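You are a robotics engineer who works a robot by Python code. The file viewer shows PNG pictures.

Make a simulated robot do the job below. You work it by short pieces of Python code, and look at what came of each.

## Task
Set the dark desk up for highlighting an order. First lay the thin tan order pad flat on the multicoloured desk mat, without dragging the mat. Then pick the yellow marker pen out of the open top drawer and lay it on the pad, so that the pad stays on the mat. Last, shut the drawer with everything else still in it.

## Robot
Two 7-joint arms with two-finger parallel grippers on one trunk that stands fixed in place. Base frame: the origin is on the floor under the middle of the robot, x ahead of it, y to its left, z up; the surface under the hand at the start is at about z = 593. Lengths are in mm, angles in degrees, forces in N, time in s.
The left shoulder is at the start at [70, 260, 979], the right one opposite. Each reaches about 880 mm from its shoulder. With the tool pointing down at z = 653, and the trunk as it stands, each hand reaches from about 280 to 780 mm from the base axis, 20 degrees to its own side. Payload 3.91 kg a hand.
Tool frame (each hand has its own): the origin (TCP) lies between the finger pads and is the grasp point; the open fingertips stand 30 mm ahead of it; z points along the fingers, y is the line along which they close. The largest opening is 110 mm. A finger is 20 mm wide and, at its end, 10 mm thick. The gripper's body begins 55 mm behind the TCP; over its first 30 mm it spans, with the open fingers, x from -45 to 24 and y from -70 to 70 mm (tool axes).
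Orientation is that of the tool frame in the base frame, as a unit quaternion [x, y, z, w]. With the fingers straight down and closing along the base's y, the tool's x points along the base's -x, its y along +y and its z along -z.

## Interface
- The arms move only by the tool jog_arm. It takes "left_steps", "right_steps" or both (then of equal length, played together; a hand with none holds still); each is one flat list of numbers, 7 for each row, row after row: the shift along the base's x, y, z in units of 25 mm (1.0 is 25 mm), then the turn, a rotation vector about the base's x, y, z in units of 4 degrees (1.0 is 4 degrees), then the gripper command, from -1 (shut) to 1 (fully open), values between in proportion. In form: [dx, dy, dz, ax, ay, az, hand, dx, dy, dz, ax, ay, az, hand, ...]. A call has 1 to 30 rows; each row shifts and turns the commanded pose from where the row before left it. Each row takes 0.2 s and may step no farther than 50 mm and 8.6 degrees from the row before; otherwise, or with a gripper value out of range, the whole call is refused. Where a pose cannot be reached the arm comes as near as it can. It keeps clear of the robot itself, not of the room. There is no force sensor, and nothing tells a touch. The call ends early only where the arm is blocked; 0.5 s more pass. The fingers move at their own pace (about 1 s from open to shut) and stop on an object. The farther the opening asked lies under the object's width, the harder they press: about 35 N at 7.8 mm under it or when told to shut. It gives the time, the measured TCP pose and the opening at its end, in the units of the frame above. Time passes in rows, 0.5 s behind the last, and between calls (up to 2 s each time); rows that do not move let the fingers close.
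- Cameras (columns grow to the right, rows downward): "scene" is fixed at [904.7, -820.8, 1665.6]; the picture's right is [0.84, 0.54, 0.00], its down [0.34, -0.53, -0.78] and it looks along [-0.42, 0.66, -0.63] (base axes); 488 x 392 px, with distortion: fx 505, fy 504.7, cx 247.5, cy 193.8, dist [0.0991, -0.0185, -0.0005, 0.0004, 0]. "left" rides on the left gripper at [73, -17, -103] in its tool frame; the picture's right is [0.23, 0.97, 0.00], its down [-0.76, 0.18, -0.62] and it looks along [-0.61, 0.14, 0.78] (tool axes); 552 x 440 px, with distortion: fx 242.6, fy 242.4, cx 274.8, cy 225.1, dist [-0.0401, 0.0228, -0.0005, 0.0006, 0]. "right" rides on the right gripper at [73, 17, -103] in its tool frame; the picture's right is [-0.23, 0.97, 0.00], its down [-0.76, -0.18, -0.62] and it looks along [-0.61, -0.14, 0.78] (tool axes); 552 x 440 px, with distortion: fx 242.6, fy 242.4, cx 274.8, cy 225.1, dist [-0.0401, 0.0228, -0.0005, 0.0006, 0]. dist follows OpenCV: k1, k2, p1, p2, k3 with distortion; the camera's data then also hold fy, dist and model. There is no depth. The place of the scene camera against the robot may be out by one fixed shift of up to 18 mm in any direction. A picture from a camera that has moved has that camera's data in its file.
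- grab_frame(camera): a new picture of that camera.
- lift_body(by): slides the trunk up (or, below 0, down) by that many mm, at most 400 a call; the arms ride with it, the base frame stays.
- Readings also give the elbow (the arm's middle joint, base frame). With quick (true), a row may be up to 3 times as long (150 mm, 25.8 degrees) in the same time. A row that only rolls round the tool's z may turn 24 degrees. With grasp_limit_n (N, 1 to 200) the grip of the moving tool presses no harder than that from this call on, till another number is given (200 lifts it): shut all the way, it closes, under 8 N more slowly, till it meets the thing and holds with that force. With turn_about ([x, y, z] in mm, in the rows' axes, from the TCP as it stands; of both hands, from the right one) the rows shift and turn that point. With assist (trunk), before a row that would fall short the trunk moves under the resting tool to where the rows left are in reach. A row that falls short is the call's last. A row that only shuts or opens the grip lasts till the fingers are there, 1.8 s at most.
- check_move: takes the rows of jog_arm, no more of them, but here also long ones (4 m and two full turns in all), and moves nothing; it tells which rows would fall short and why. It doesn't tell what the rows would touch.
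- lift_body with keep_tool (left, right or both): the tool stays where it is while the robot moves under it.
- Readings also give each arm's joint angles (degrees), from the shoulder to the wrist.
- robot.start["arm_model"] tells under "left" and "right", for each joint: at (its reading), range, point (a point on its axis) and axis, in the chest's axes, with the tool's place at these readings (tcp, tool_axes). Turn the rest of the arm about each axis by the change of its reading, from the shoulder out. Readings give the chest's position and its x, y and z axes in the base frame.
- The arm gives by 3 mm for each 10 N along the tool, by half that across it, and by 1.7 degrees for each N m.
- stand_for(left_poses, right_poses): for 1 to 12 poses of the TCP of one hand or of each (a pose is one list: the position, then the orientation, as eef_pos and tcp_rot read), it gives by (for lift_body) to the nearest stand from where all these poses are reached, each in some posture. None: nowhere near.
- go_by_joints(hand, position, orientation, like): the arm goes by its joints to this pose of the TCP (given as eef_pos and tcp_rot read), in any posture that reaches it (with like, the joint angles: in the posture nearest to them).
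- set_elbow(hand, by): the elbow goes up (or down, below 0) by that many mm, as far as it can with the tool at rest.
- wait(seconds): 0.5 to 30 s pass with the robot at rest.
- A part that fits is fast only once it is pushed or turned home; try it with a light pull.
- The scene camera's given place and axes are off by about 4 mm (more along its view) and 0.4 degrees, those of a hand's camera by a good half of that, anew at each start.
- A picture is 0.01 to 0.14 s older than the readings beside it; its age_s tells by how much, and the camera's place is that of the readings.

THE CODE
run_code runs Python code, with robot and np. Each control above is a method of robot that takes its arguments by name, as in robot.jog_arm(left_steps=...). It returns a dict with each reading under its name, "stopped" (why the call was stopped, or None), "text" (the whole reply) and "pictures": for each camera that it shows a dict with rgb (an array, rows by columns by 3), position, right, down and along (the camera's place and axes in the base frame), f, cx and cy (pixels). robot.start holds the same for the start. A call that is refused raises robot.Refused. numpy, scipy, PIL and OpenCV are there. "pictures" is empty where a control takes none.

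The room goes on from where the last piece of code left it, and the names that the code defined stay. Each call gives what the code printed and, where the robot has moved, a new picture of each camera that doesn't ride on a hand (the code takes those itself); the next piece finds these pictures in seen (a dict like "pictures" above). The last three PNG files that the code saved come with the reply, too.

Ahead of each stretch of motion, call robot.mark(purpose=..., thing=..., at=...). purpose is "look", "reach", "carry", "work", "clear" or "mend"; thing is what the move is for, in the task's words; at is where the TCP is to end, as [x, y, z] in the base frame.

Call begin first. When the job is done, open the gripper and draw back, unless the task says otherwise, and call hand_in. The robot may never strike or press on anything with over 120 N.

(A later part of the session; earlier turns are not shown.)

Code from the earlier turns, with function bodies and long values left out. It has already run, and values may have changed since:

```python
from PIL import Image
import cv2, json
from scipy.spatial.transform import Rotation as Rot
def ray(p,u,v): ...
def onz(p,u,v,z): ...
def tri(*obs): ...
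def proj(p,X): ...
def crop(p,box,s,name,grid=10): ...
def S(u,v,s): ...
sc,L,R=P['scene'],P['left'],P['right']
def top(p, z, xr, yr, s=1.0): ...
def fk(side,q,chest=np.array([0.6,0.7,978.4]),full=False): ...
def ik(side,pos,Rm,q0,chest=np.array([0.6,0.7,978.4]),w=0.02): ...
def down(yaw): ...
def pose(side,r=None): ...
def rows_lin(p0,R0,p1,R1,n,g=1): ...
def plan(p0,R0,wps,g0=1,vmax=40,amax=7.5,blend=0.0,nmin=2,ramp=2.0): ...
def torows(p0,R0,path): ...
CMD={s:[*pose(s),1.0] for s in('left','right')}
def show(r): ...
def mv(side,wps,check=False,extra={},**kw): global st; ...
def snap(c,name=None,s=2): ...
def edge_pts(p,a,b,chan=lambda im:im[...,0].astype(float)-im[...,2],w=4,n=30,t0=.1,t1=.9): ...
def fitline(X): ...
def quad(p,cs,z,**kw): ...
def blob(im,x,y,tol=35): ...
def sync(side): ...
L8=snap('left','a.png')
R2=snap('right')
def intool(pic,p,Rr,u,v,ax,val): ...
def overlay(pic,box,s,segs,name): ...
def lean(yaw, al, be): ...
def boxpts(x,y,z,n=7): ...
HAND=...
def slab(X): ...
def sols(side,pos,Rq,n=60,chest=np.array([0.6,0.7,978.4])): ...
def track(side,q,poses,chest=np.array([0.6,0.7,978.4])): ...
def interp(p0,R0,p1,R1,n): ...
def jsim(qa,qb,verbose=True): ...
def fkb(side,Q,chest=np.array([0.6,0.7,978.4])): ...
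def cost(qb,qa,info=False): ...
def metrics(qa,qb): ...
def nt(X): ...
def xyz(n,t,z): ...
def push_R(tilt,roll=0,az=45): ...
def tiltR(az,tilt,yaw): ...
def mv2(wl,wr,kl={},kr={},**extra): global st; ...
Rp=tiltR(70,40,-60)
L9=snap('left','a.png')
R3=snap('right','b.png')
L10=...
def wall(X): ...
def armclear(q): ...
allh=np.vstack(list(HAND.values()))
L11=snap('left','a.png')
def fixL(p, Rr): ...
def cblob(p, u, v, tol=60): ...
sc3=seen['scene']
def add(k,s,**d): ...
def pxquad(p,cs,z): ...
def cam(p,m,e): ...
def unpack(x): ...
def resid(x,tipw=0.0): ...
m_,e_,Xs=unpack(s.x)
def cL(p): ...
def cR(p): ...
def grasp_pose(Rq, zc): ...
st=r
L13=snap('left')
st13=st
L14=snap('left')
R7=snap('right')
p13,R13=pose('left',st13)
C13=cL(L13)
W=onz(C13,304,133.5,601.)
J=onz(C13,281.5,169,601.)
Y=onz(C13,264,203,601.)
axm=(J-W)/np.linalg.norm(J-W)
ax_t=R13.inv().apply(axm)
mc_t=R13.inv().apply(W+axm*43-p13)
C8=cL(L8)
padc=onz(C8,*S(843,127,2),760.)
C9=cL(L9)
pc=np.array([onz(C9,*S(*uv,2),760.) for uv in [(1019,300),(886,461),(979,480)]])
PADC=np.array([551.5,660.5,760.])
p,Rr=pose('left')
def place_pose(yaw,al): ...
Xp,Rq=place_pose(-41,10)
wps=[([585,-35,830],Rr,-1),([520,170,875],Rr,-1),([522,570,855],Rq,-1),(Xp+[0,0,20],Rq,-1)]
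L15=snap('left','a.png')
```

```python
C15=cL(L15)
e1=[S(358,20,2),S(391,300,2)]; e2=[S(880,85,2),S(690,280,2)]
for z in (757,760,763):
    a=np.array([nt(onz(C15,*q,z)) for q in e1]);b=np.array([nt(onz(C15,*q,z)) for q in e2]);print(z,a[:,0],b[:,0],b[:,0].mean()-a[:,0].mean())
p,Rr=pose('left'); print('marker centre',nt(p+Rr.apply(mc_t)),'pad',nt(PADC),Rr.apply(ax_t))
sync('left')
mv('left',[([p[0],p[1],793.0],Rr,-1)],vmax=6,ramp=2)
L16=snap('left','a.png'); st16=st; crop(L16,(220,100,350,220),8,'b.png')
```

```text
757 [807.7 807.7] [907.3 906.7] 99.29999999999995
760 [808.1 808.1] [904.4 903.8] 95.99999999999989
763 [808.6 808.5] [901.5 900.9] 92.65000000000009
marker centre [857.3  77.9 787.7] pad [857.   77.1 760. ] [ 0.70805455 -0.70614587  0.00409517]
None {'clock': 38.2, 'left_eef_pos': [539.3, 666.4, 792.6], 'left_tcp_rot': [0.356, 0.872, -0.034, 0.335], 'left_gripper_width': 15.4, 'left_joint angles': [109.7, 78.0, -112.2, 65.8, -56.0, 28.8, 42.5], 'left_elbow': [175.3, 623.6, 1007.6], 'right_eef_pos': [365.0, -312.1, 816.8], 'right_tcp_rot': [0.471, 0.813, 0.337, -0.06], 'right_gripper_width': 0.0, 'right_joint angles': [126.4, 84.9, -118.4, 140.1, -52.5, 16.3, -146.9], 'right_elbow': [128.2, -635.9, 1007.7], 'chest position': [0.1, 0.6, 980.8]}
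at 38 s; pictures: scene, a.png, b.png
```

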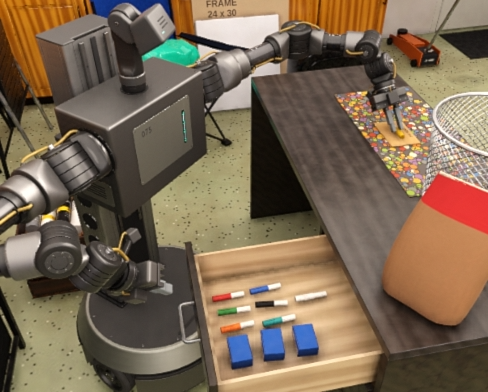

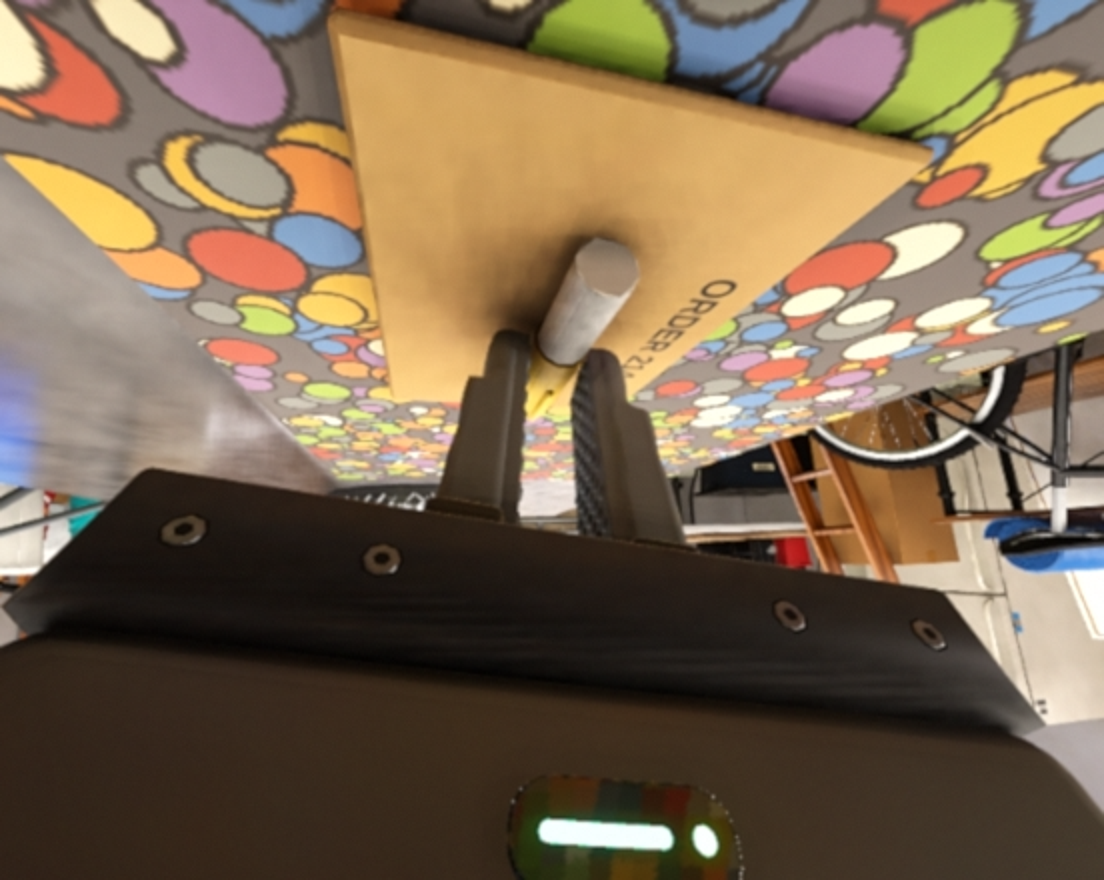

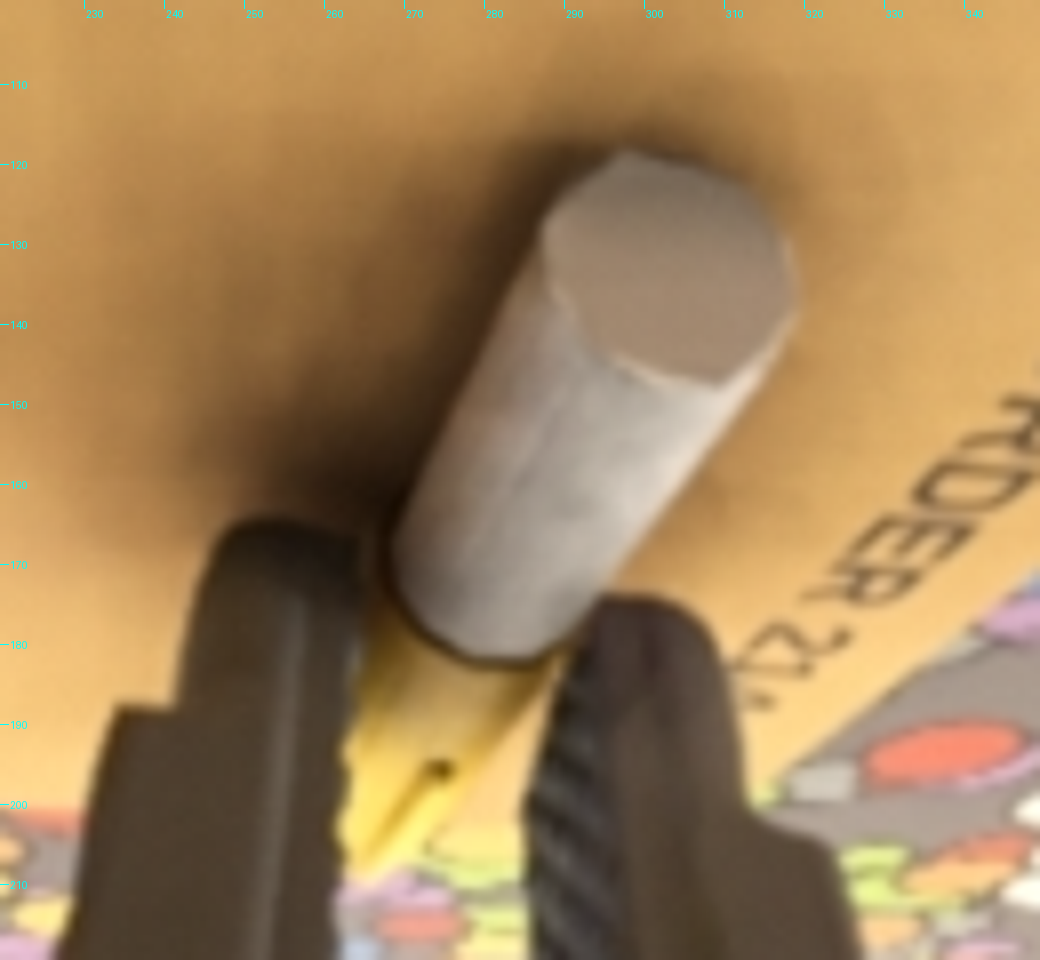

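```python
C16=cL(L16)
crop(L16,(150,0,210,50),14,'a.png');crop(L16,(420,50,480,110),14,'b.png')
for z in (755,757,759,761):
    a=onz(C16,*S(338,32,2),z);b=onz(C16,*S(929,163,2),z);c=onz(C16,*S(393,402,2),z);print(z,np.linalg.norm(a-b).round(1),np.linalg.norm(a-c).round(1))
p,Rr=pose('left'); print('marker centre',nt(p+Rr.apply(mc_t)))
# same check for the drawer floor at the grasp: box foot
print(tri((cL(L11),203,27),(cL(L10),316.3,142.3)))
```

```text
755 104.4 163.7
757 101.4 159.1
759 98.4 154.4
761 95.4 149.7
marker centre [857.9  78.1 767.3]
(array([632.6, -85.5, 587. ]), [1.1, 1.1])
at 38 s; pictures: a.png, b.png
```

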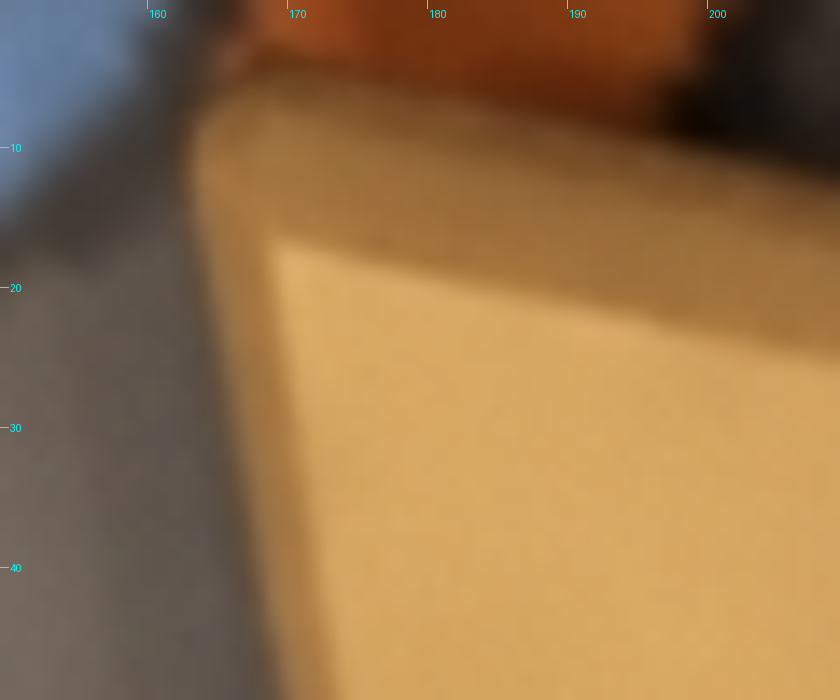

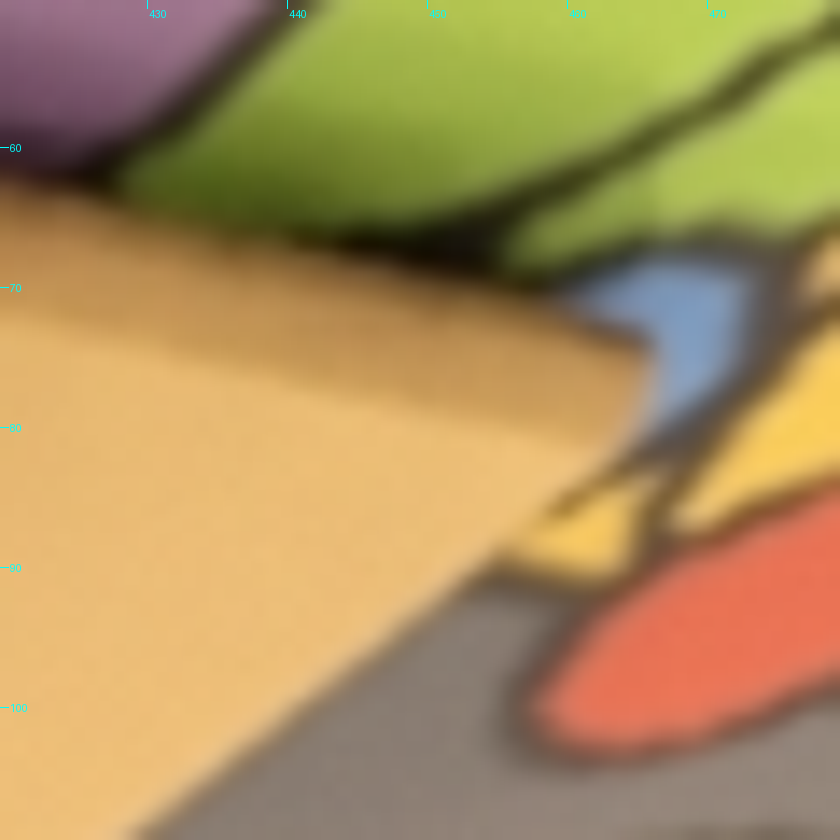

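```python
robot.mark(purpose='clear',thing='yellow marker pen',at=[470,640,900])
r=robot.jog_arm(left_steps=[0,0,-0.4/25,0,0,0,-0.74, 0,0,0,0,0,0,-0.66, 0,0,0,0,0,0,-0.58, 0,0,0.6/25,0,0,0,-0.5]); st=r; show(r)
CMD['left'][2]=-0.5
L17=snap('left','a.png'); st17=st; crop(L17,(220,100,350,220),8,'b.png')
```

```text
None {'clock': 39.8, 'left_eef_pos': [538.0, 665.0, 791.9], 'left_tcp_rot': [0.36, 0.87, -0.037, 0.334], 'left_gripper_width': 27.8, 'left_joint angles': [109.4, 77.9, -112.2, 65.3, -56.1, 29.3, 42.0], 'left_elbow': [174.8, 625.1, 1007.0], 'right_eef_pos': [365.0, -312.3, 816.8], 'right_tcp_rot': [0.471, 0.813, 0.337, -0.06], 'right_gripper_width': 0.0, 'right_joint angles': [126.4, 84.9, -118.4, 140.1, -52.5, 16.3, -146.9], 'right_elbow': [128.2, -635.9, 1007.7], 'chest position': [0.1, 0.5, 980.9]}
at 40 s; pictures: scene, a.png, b.png
```

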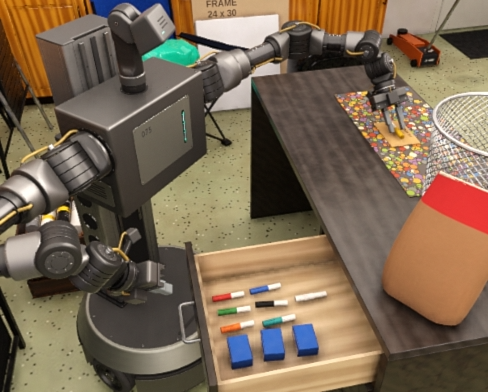

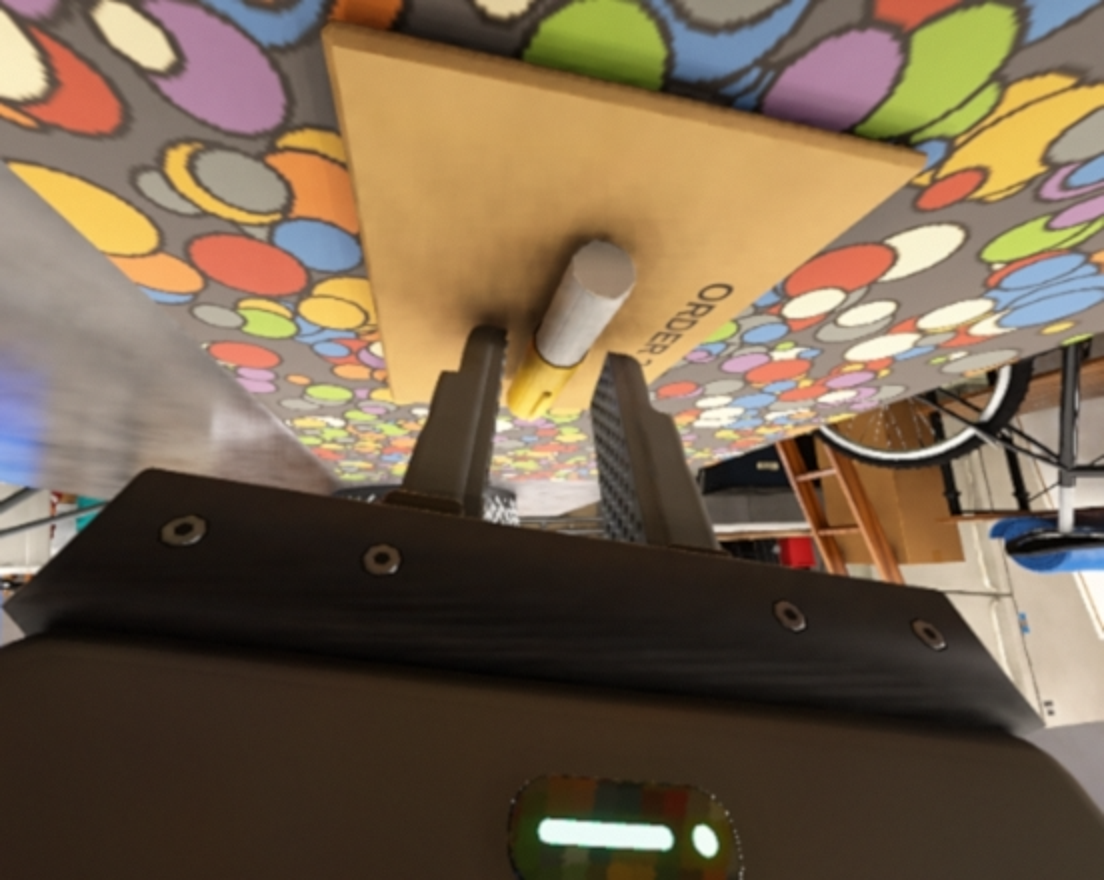

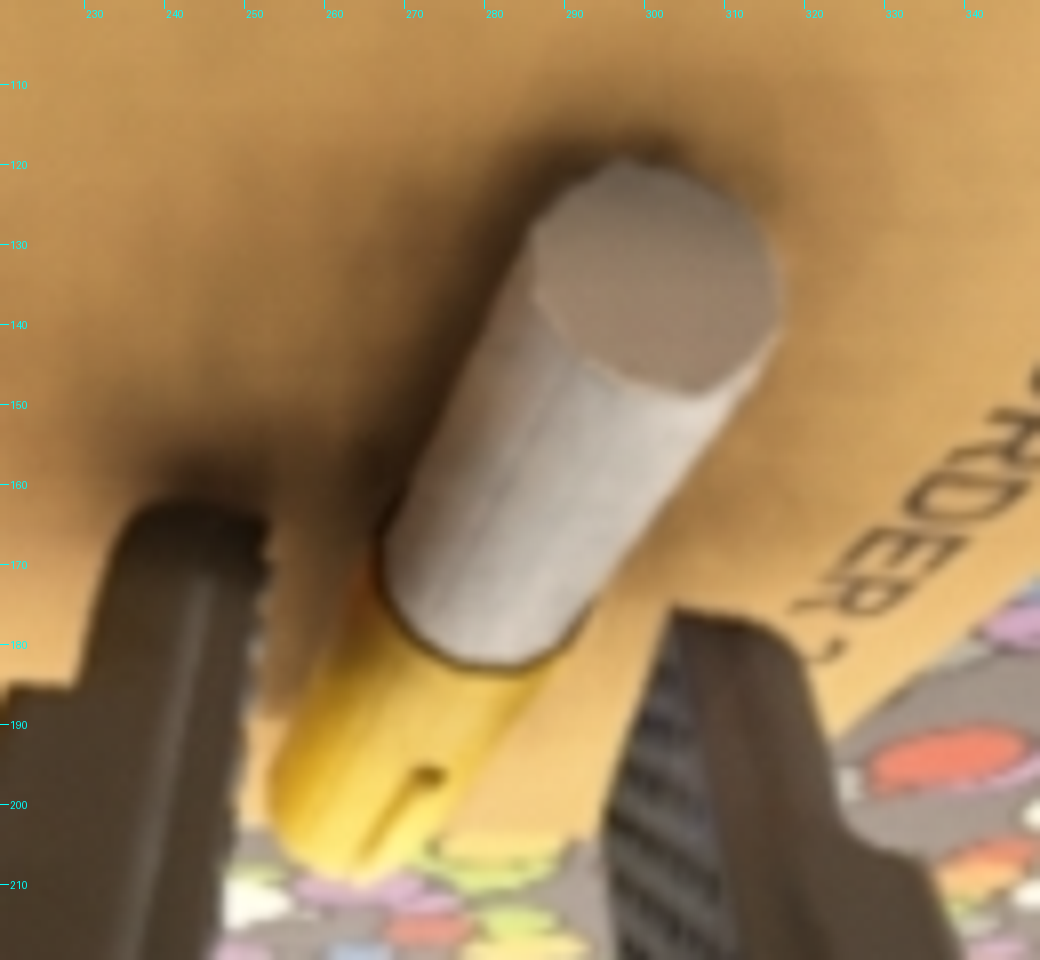

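```python
sync('left');sync('right'); pl,Rl=pose('left'); pr,Rr0=pose('right')
CR3=cR(R3); print('panel top outer',[nt(onz(CR3,*S(*uv,2),722)) for uv in[(388,0),(686,503)]],'inner',[nt(onz(CR3,*S(*uv,2),722)) for uv in[(425,0),(708,497)]])
print('outer R',nt(tri((cam(sc,m_['s'],np.zeros(6)),208.5,385.5),(cR(R2),85,207))[0]))
tipc=np.array([[x,y,30] for x in(-10,10) for y in(-9,9)]); print([nt(v) for v in Rp.apply(tipc)])
fwd=max(nt(v)[0] for v in Rp.apply(tipc))
def rpos(nface,z=697): return xyz(nface-fwd,-465-nt(Rp.apply([0,0,30]))[1],z-Rp.apply([0,0,30])[2])
HR={k:v*[1,-1,1] for k,v in HAND.items()}; HR['fing']=boxpts((-11,11),(-15,15),(-55,0))
print({k:round(slab(rpos(487)+Rp.apply(v)).min()) for k,v in HR.items()},rpos(98),rpos(485))
robot.mark(purpose='reach',thing='open top drawer',at=rpos(98).round().tolist())
mv2([(pl+Rl.apply([0,0,-15])+[0,0,18],Rl,-0.5),(pl+[-75,30,120],Rl,1)],[(rpos(98),Rp,-1)],kl=dict(vmax=25,blend=0.6),kr=dict(vmax=22))
L18=snap('left','a.png'); R8=snap('right','b.png'); st18=st
```

```text
panel top outer [array([ 109.5, -322. ,  722. ]), array([ 109.7, -583.2,  722. ])] inner [array([ 124. , -326.7,  722. ]), array([ 123.3, -590. ,  722. ])]
outer R [ 107.6 -669.3  720.7]
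[array([  9. ,   2.1, -31.5]), array([ 23.5,  -3.9, -22.7]), array([ 11.5,  20.2, -23.3]), array([ 25.9,  14.2, -14.4])]
{'body': 32, 'fl': 82, 'wr': 118, 'cam': 92, 'fing': 7} [ 385.5146171  -283.54981926  719.98133329] [659.16494142  -9.89949494 719.98133329]
None {'clock': 42.1, 'left_eef_pos': [461.9, 695.8, 911.7], 'left_tcp_rot': [0.358, 0.871, -0.034, 0.333], 'left_gripper_width': 109.8, 'left_joint angles': [145.4, 79.6, -124.9, 59.8, -84.8, 27.1, 29.0], 'left_elbow': [137.0, 626.2, 1044.7], 'right_eef_pos': [386.6, -283.8, 720.9], 'right_tcp_rot': [0.471, 0.813, 0.337, -0.06], 'right_gripper_width': 0.0, 'right_joint angles': [107.4, 75.9, -125.6, 135.1, -34.9, 0.9, -156.7], 'right_elbow': [189.6, -620.1, 994.7], 'chest position': [-0.0, 0.6, 978.8]}
at 42 s; pictures: scene, a.png, b.png
```

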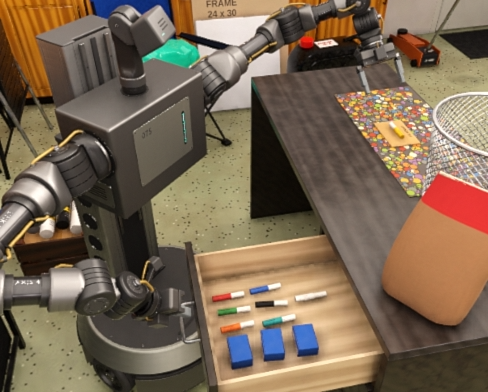

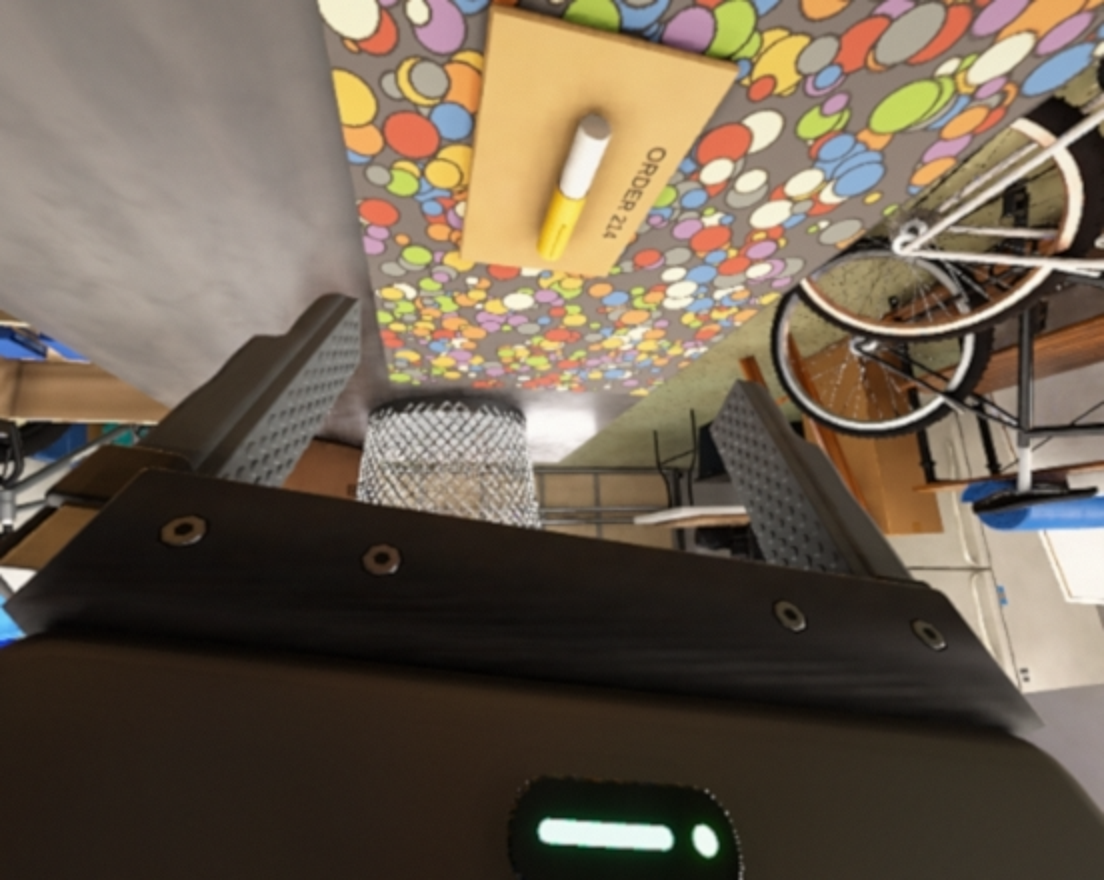

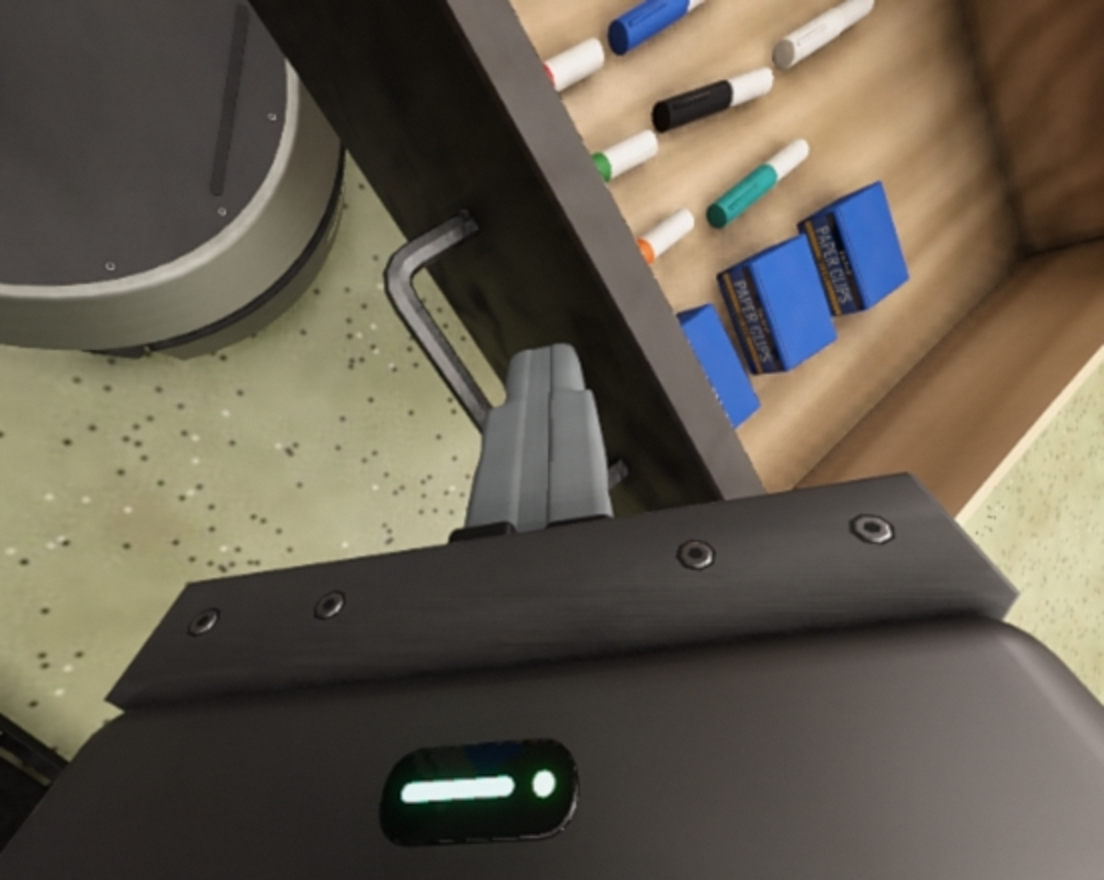

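```python
sync('right')
robot.mark(purpose='work',thing='open top drawer',at=rpos(484).round().tolist())
mv('right',[(rpos(468,696),Rp,-1)],vmax=20,ramp=5)
R9=snap('right','a.png'); st19=st; s4=snap('scene'); crop(s4,(230,180,430,392),5,'b.png')
print(nt(pose('right')[0]),nt(rpos(468,696)))
```

```text
None {'clock': 47.1, 'left_eef_pos': [461.8, 695.6, 912.0], 'left_tcp_rot': [0.358, 0.871, -0.034, 0.333], 'left_gripper_width': 109.8, 'left_joint angles': [145.4, 79.6, -125.0, 59.8, -84.8, 27.1, 29.0], 'left_elbow': [139.5, 628.4, 1039.9], 'right_eef_pos': [644.8, -24.3, 721.4], 'right_tcp_rot': [0.467, 0.814, 0.339, -0.06], 'right_gripper_width': 0.0, 'right_joint angles': [94.8, 19.0, -111.9, 81.2, -29.9, 10.7, -140.9], 'right_elbow': [438.2, -358.1, 998.7], 'chest position': [-0.3, 0.5, 978.8]}
[ 438.8 -473.1  721.4] [ 442.1 -473.1  719. ]
at 47 s; pictures: scene, a.png, b.png
```

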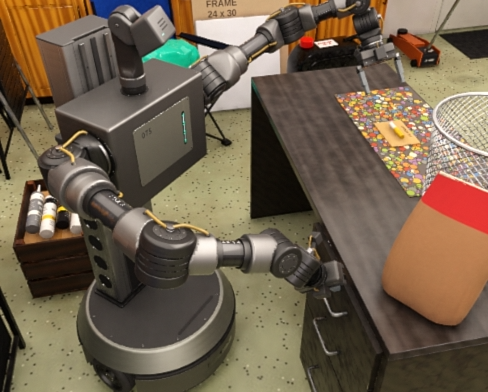

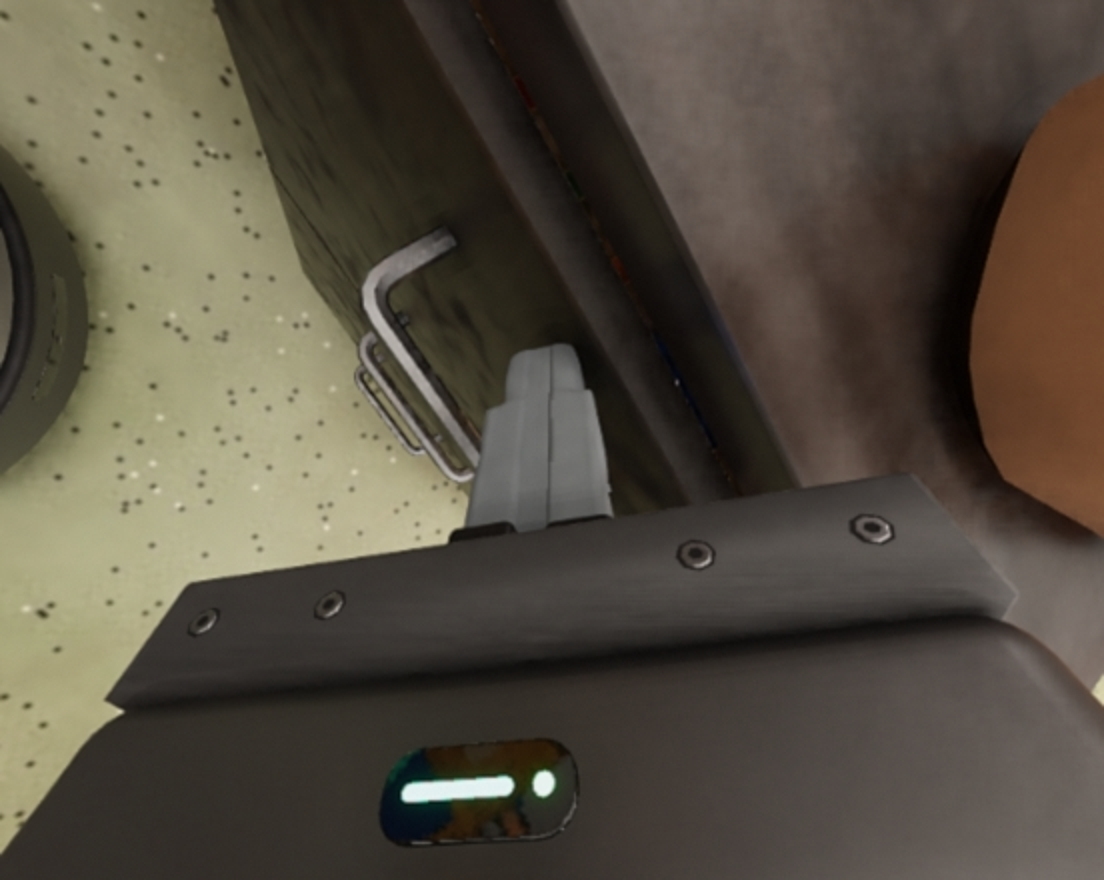

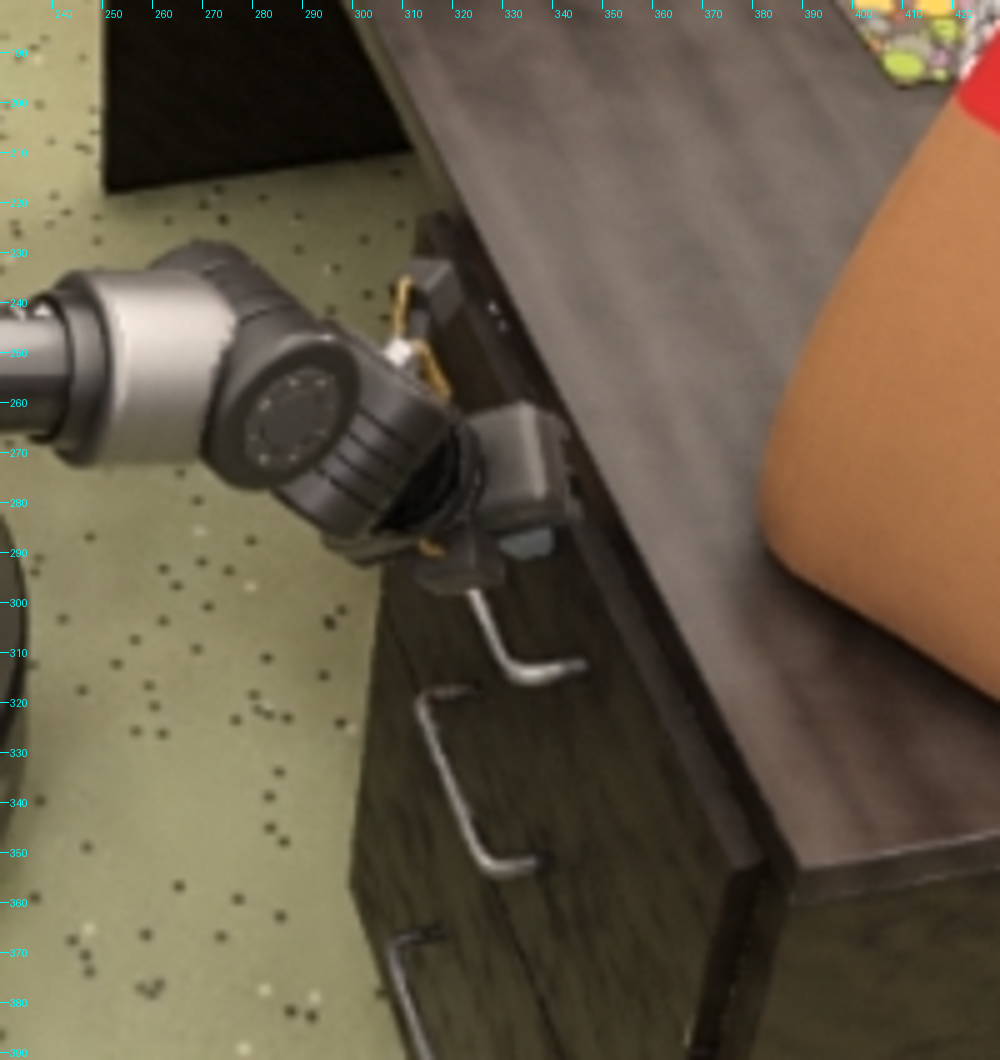

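```python
SC=cam(s4,m_['s'],np.zeros(6)); CR9=cR(R9)
def ont(p,u,v,t):
    o,d=ray(p,u,v); k=np.array([-1,1,0])/2**.5; return nt(o+d*(t-o@k)/(d@k))
print('top handle R corner',ont(SC,332.5,314,-517),'root',ont(SC,346,312.5,-517))
print('2nd handle R corner',ont(SC,327,353,-517),'root',ont(SC,339,351.5,-517),'L corner',ont(SC,313.5,320,-412),ont(SC,324.5,317.5,-412))
print('3rd L corner',ont(SC,307.5,368,-412))
print('R cam: top',ont(CR9,*S(374,287,2),-412),'2nd',ont(CR9,*S(365,345,2),-412),'3rd',ont(CR9,*S(358,375,2),-412))
print('panel top outer',[nt(onz(CR9,*S(*uv,2),722)) for uv in[(403,0),(686,503)]],'slab bottom',[nt(onz(CR9,*S(*uv,2),725)) for uv in[(478,0),(742,492)]],'top',[nt(onz(CR9,*S(*uv,2),750)) for uv in[(560,0),(802,482)]])
```

```text
top handle R corner [ 430.9 -517.   664.6] root [ 465.8 -517.   661. ]
2nd handle R corner [ 432.8 -517.   503.1] root [ 466.3 -517.   499.4] L corner [ 431.1 -412.   504.8] [ 462.9 -412.   507.1]
3rd L corner [ 430.9 -412.   271.1]
R cam: top [ 434.5 -412.   665.1] 2nd [ 437.1 -412.   510.2] 3rd [ 437.8 -412.   257.7]
panel top outer [array([ 466.2, -374. ,  722. ]), array([ 464. , -516.5,  722. ])] slab bottom [array([ 481.2, -381. ,  725. ]), array([ 481. , -525.2,  725. ])] top [array([ 479.9, -399.3,  750. ]), array([ 481.2, -517.4,  750. ])]
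at 47 s; pictures: none, as the robot has not moved
```

```python
def bright(p,g=0.5):
    q=dict(p); q['rgb']=(np.clip((p['rgb']/255.)**g*1.35,0,1)*255).astype(np.uint8); return q
acc=np.mean([snap('right')['rgb'] for _ in range(4)],0); Rb=dict(R9); Rb['rgb']=acc
crop(bright(Rb),(90,0,270,250),5,'a.png')
acc=np.mean([snap('scene')['rgb'] for _ in range(4)],0); Sb=dict(s4); Sb['rgb']=acc
crop(bright(Sb),(290,280,410,392),9,'b.png')
X2,e=tri((SC,313.5,320),(CR9,*S(365,345,2)));print(nt(X2),e)
X3,e=tri((SC,307.5,368),(CR9,*S(358,375,2)));print(nt(X3),e)
```

```text
[ 435.2 -410.2  501. ] [3.0, 3.0]
[ 434.4 -411.5  268.5] [3.0, 3.0]
at 47 s; pictures: a.png, b.png
```

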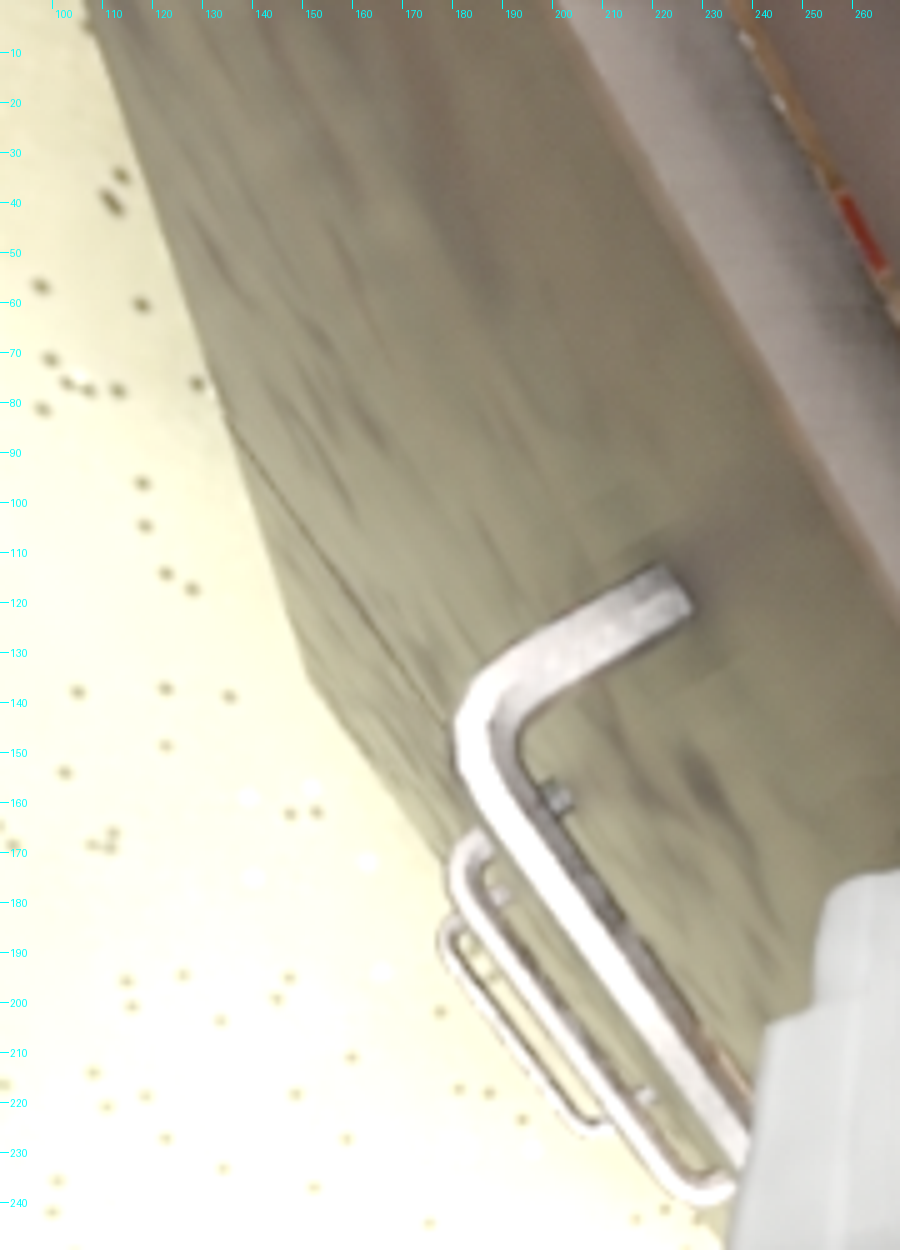

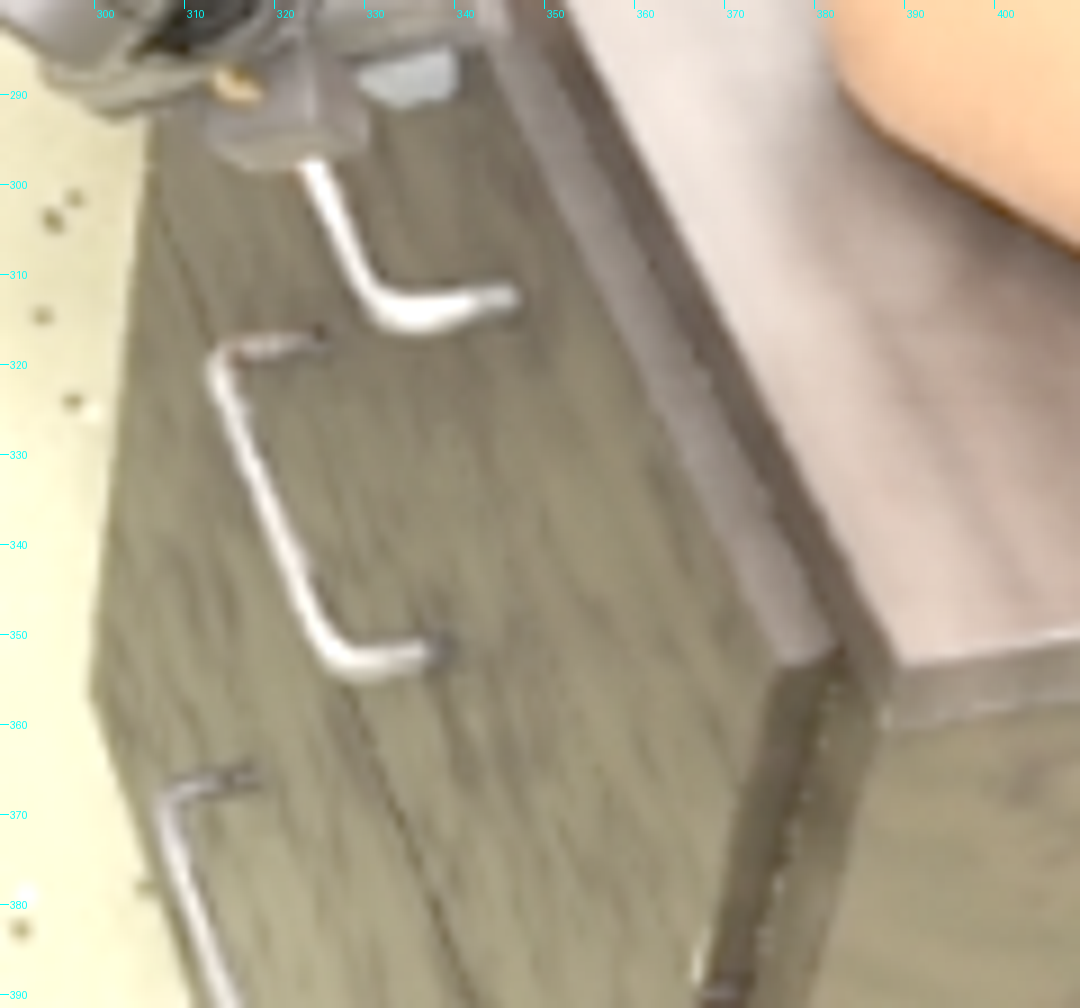

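```python
robot.mark(purpose='work',thing='open top drawer',at=rpos(468,697).round().tolist())
d=xyz(2.0,0,0)/25
r=robot.jog_arm(right_steps=[*map(float,d),0,0,0,-1]*2); st=r; show(r); print(nt(pose('right')[0]))
acc=np.mean([snap('right')['rgb'] for _ in range(3)],0); R10=snap('right'); Rb=dict(R10); Rb['rgb']=acc
crop(bright(Rb),(90,0,330,250),4,'a.png')
s5=snap('scene'); acc=np.mean([snap('scene')['rgb'] for _ in range(3)],0); Sb=dict(s5); Sb['rgb']=acc
crop(bright(Sb),(290,280,410,392),9,'b.png')
```

```text
None {'clock': 47.8, 'left_eef_pos': [463.2, 694.8, 912.9], 'left_tcp_rot': [0.358, 0.871, -0.034, 0.334], 'left_gripper_width': 109.8, 'left_joint angles': [145.4, 79.6, -125.0, 59.8, -84.8, 27.1, 29.0], 'left_elbow': [139.5, 628.4, 1039.9], 'right_eef_pos': [646.7, -21.6, 720.6], 'right_tcp_rot': [0.467, 0.815, 0.339, -0.061], 'right_gripper_width': 0.0, 'right_joint angles': [94.7, 18.4, -111.9, 80.1, -29.9, 11.3, -141.1], 'right_elbow': [436.7, -350.2, 997.1], 'chest position': [-1.7, -2.0, 978.7]}
[ 442.  -472.6  720.6]
at 48 s; pictures: scene, a.png, b.png
```

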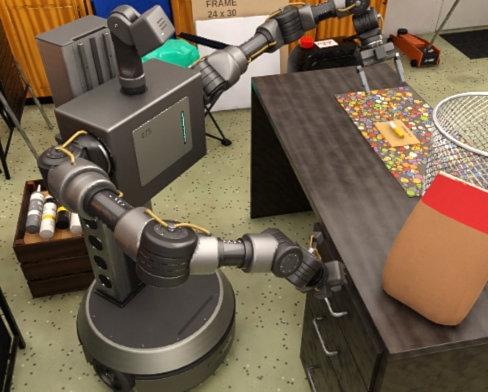

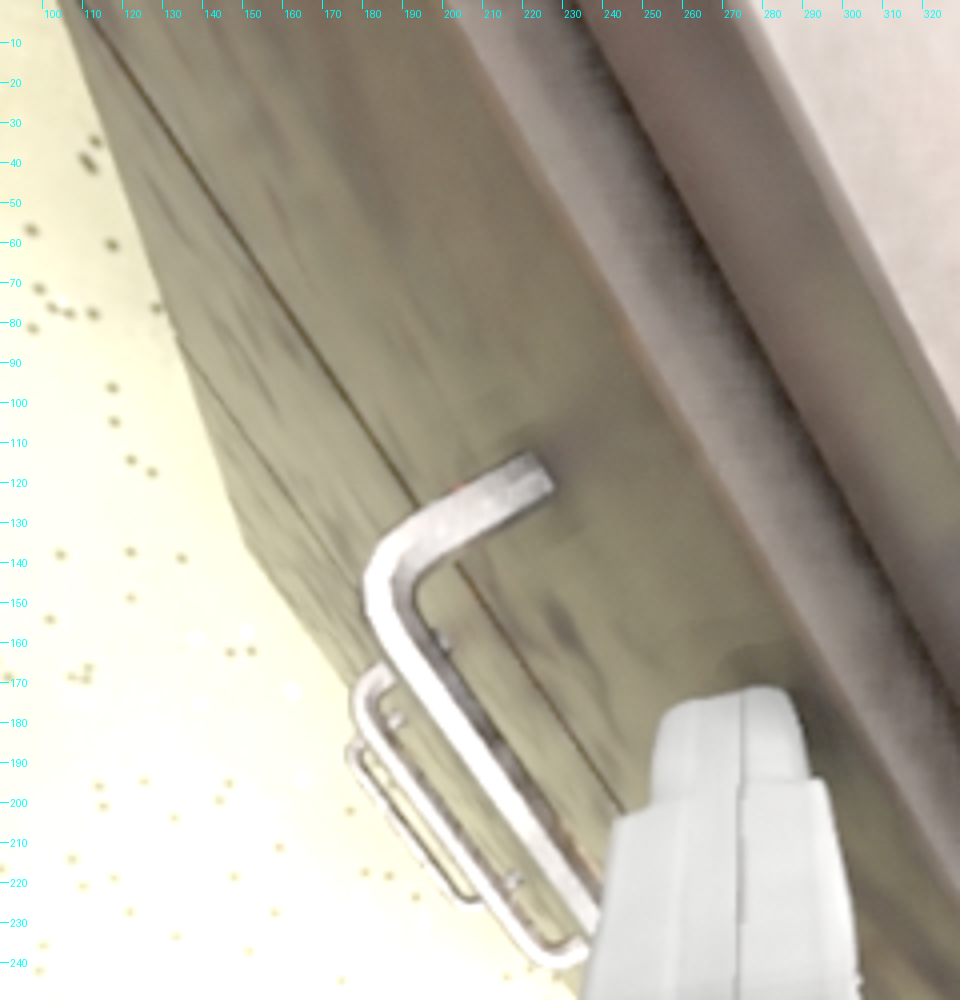

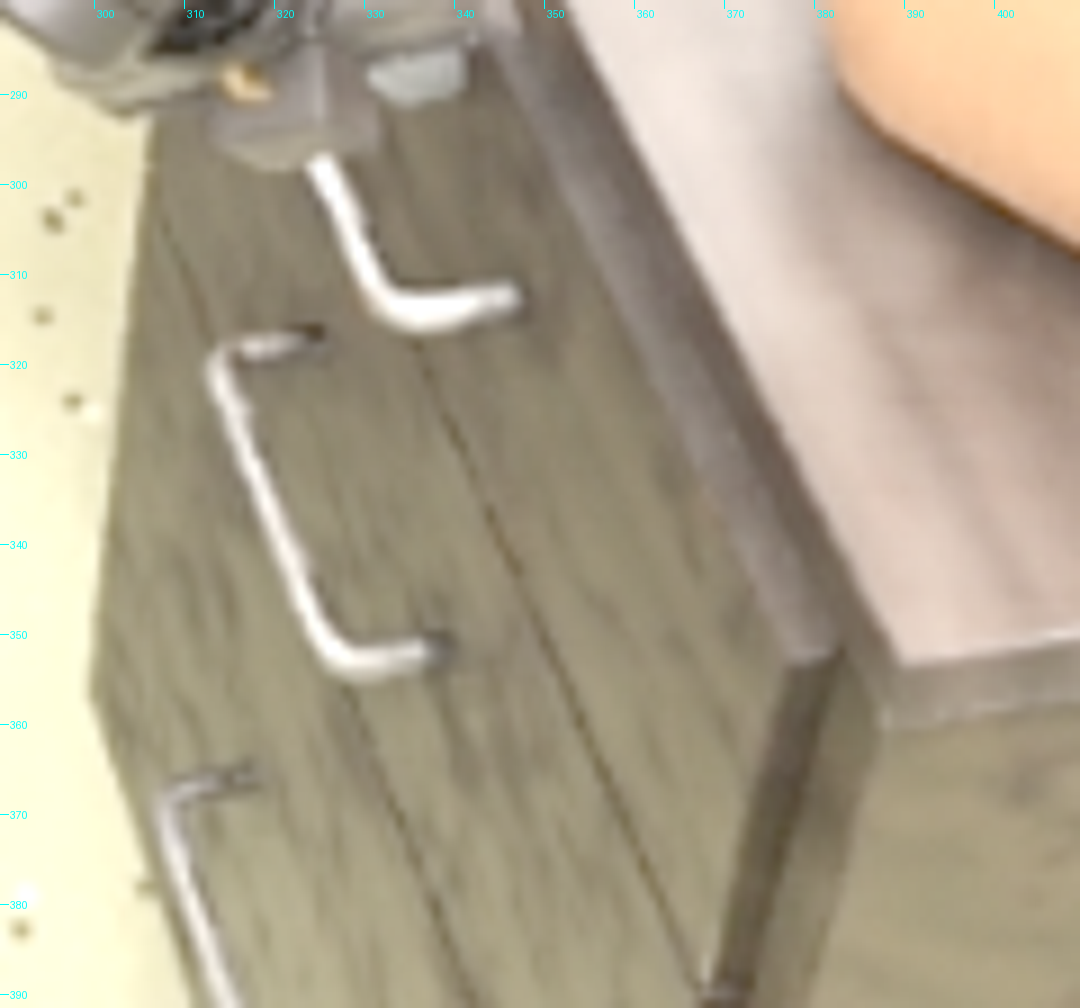

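```python
sync('right'); pr,Rr0=pose('right')
end=pr+xyz(-130,0,110)
robot.mark(purpose='clear',thing='open top drawer',at=end.round().tolist())
mv('right',[(pr+xyz(-50,0,35),Rr0,-1),(end,Rr0,1)],vmax=25,blend=0.5)
s6=snap('scene','a.png',3); L19=snap('left'); R11=snap('right','c.png')
Image.fromarray(top(cL(L19),760,(420,700),(520,800),3)).save('b.png')
for nm,box in [('mat far end',(340,85,410,112)),('mat near end',(395,165,425,200)),('bag',(380,230,470,330)),('basket',(432,92,488,160))]:
    x0,y0,x1,y1=box; g=lambda p:cv2.cvtColor(p['rgb'],cv2.COLOR_RGB2GRAY)[y0:y1,x0:x1].astype('f4')
    print(nm,np.round(cv2.phaseCorrelate(g(sc3 if nm=='mat far end' else sc),g(s6))[0],2))
```

```text
None {'clock': 50.0, 'left_eef_pos': [464.4, 694.6, 912.1], 'left_tcp_rot': [0.358, 0.871, -0.034, 0.334], 'left_gripper_width': 109.8, 'left_joint angles': [145.1, 79.9, -124.9, 60.2, -84.3, 27.0, 29.2], 'left_elbow': [138.6, 627.4, 1045.0], 'right_eef_pos': [557.1, -110.5, 830.2], 'right_tcp_rot': [0.467, 0.814, 0.34, -0.056], 'right_gripper_width': 109.7, 'right_joint angles': [108.8, 38.0, -109.3, 109.8, -37.2, 8.0, -132.7], 'right_elbow': [370.9, -468.6, 1073.8], 'chest position': [0.8, 0.0, 980.8]}
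mat far end [-0.04  0.54]
mat near end [-0.05 -0.04]
bag [-0.02 -0.06]
basket [-0.03 -0.01]
at 50 s; pictures: scene, a.png, c.png, b.png
```

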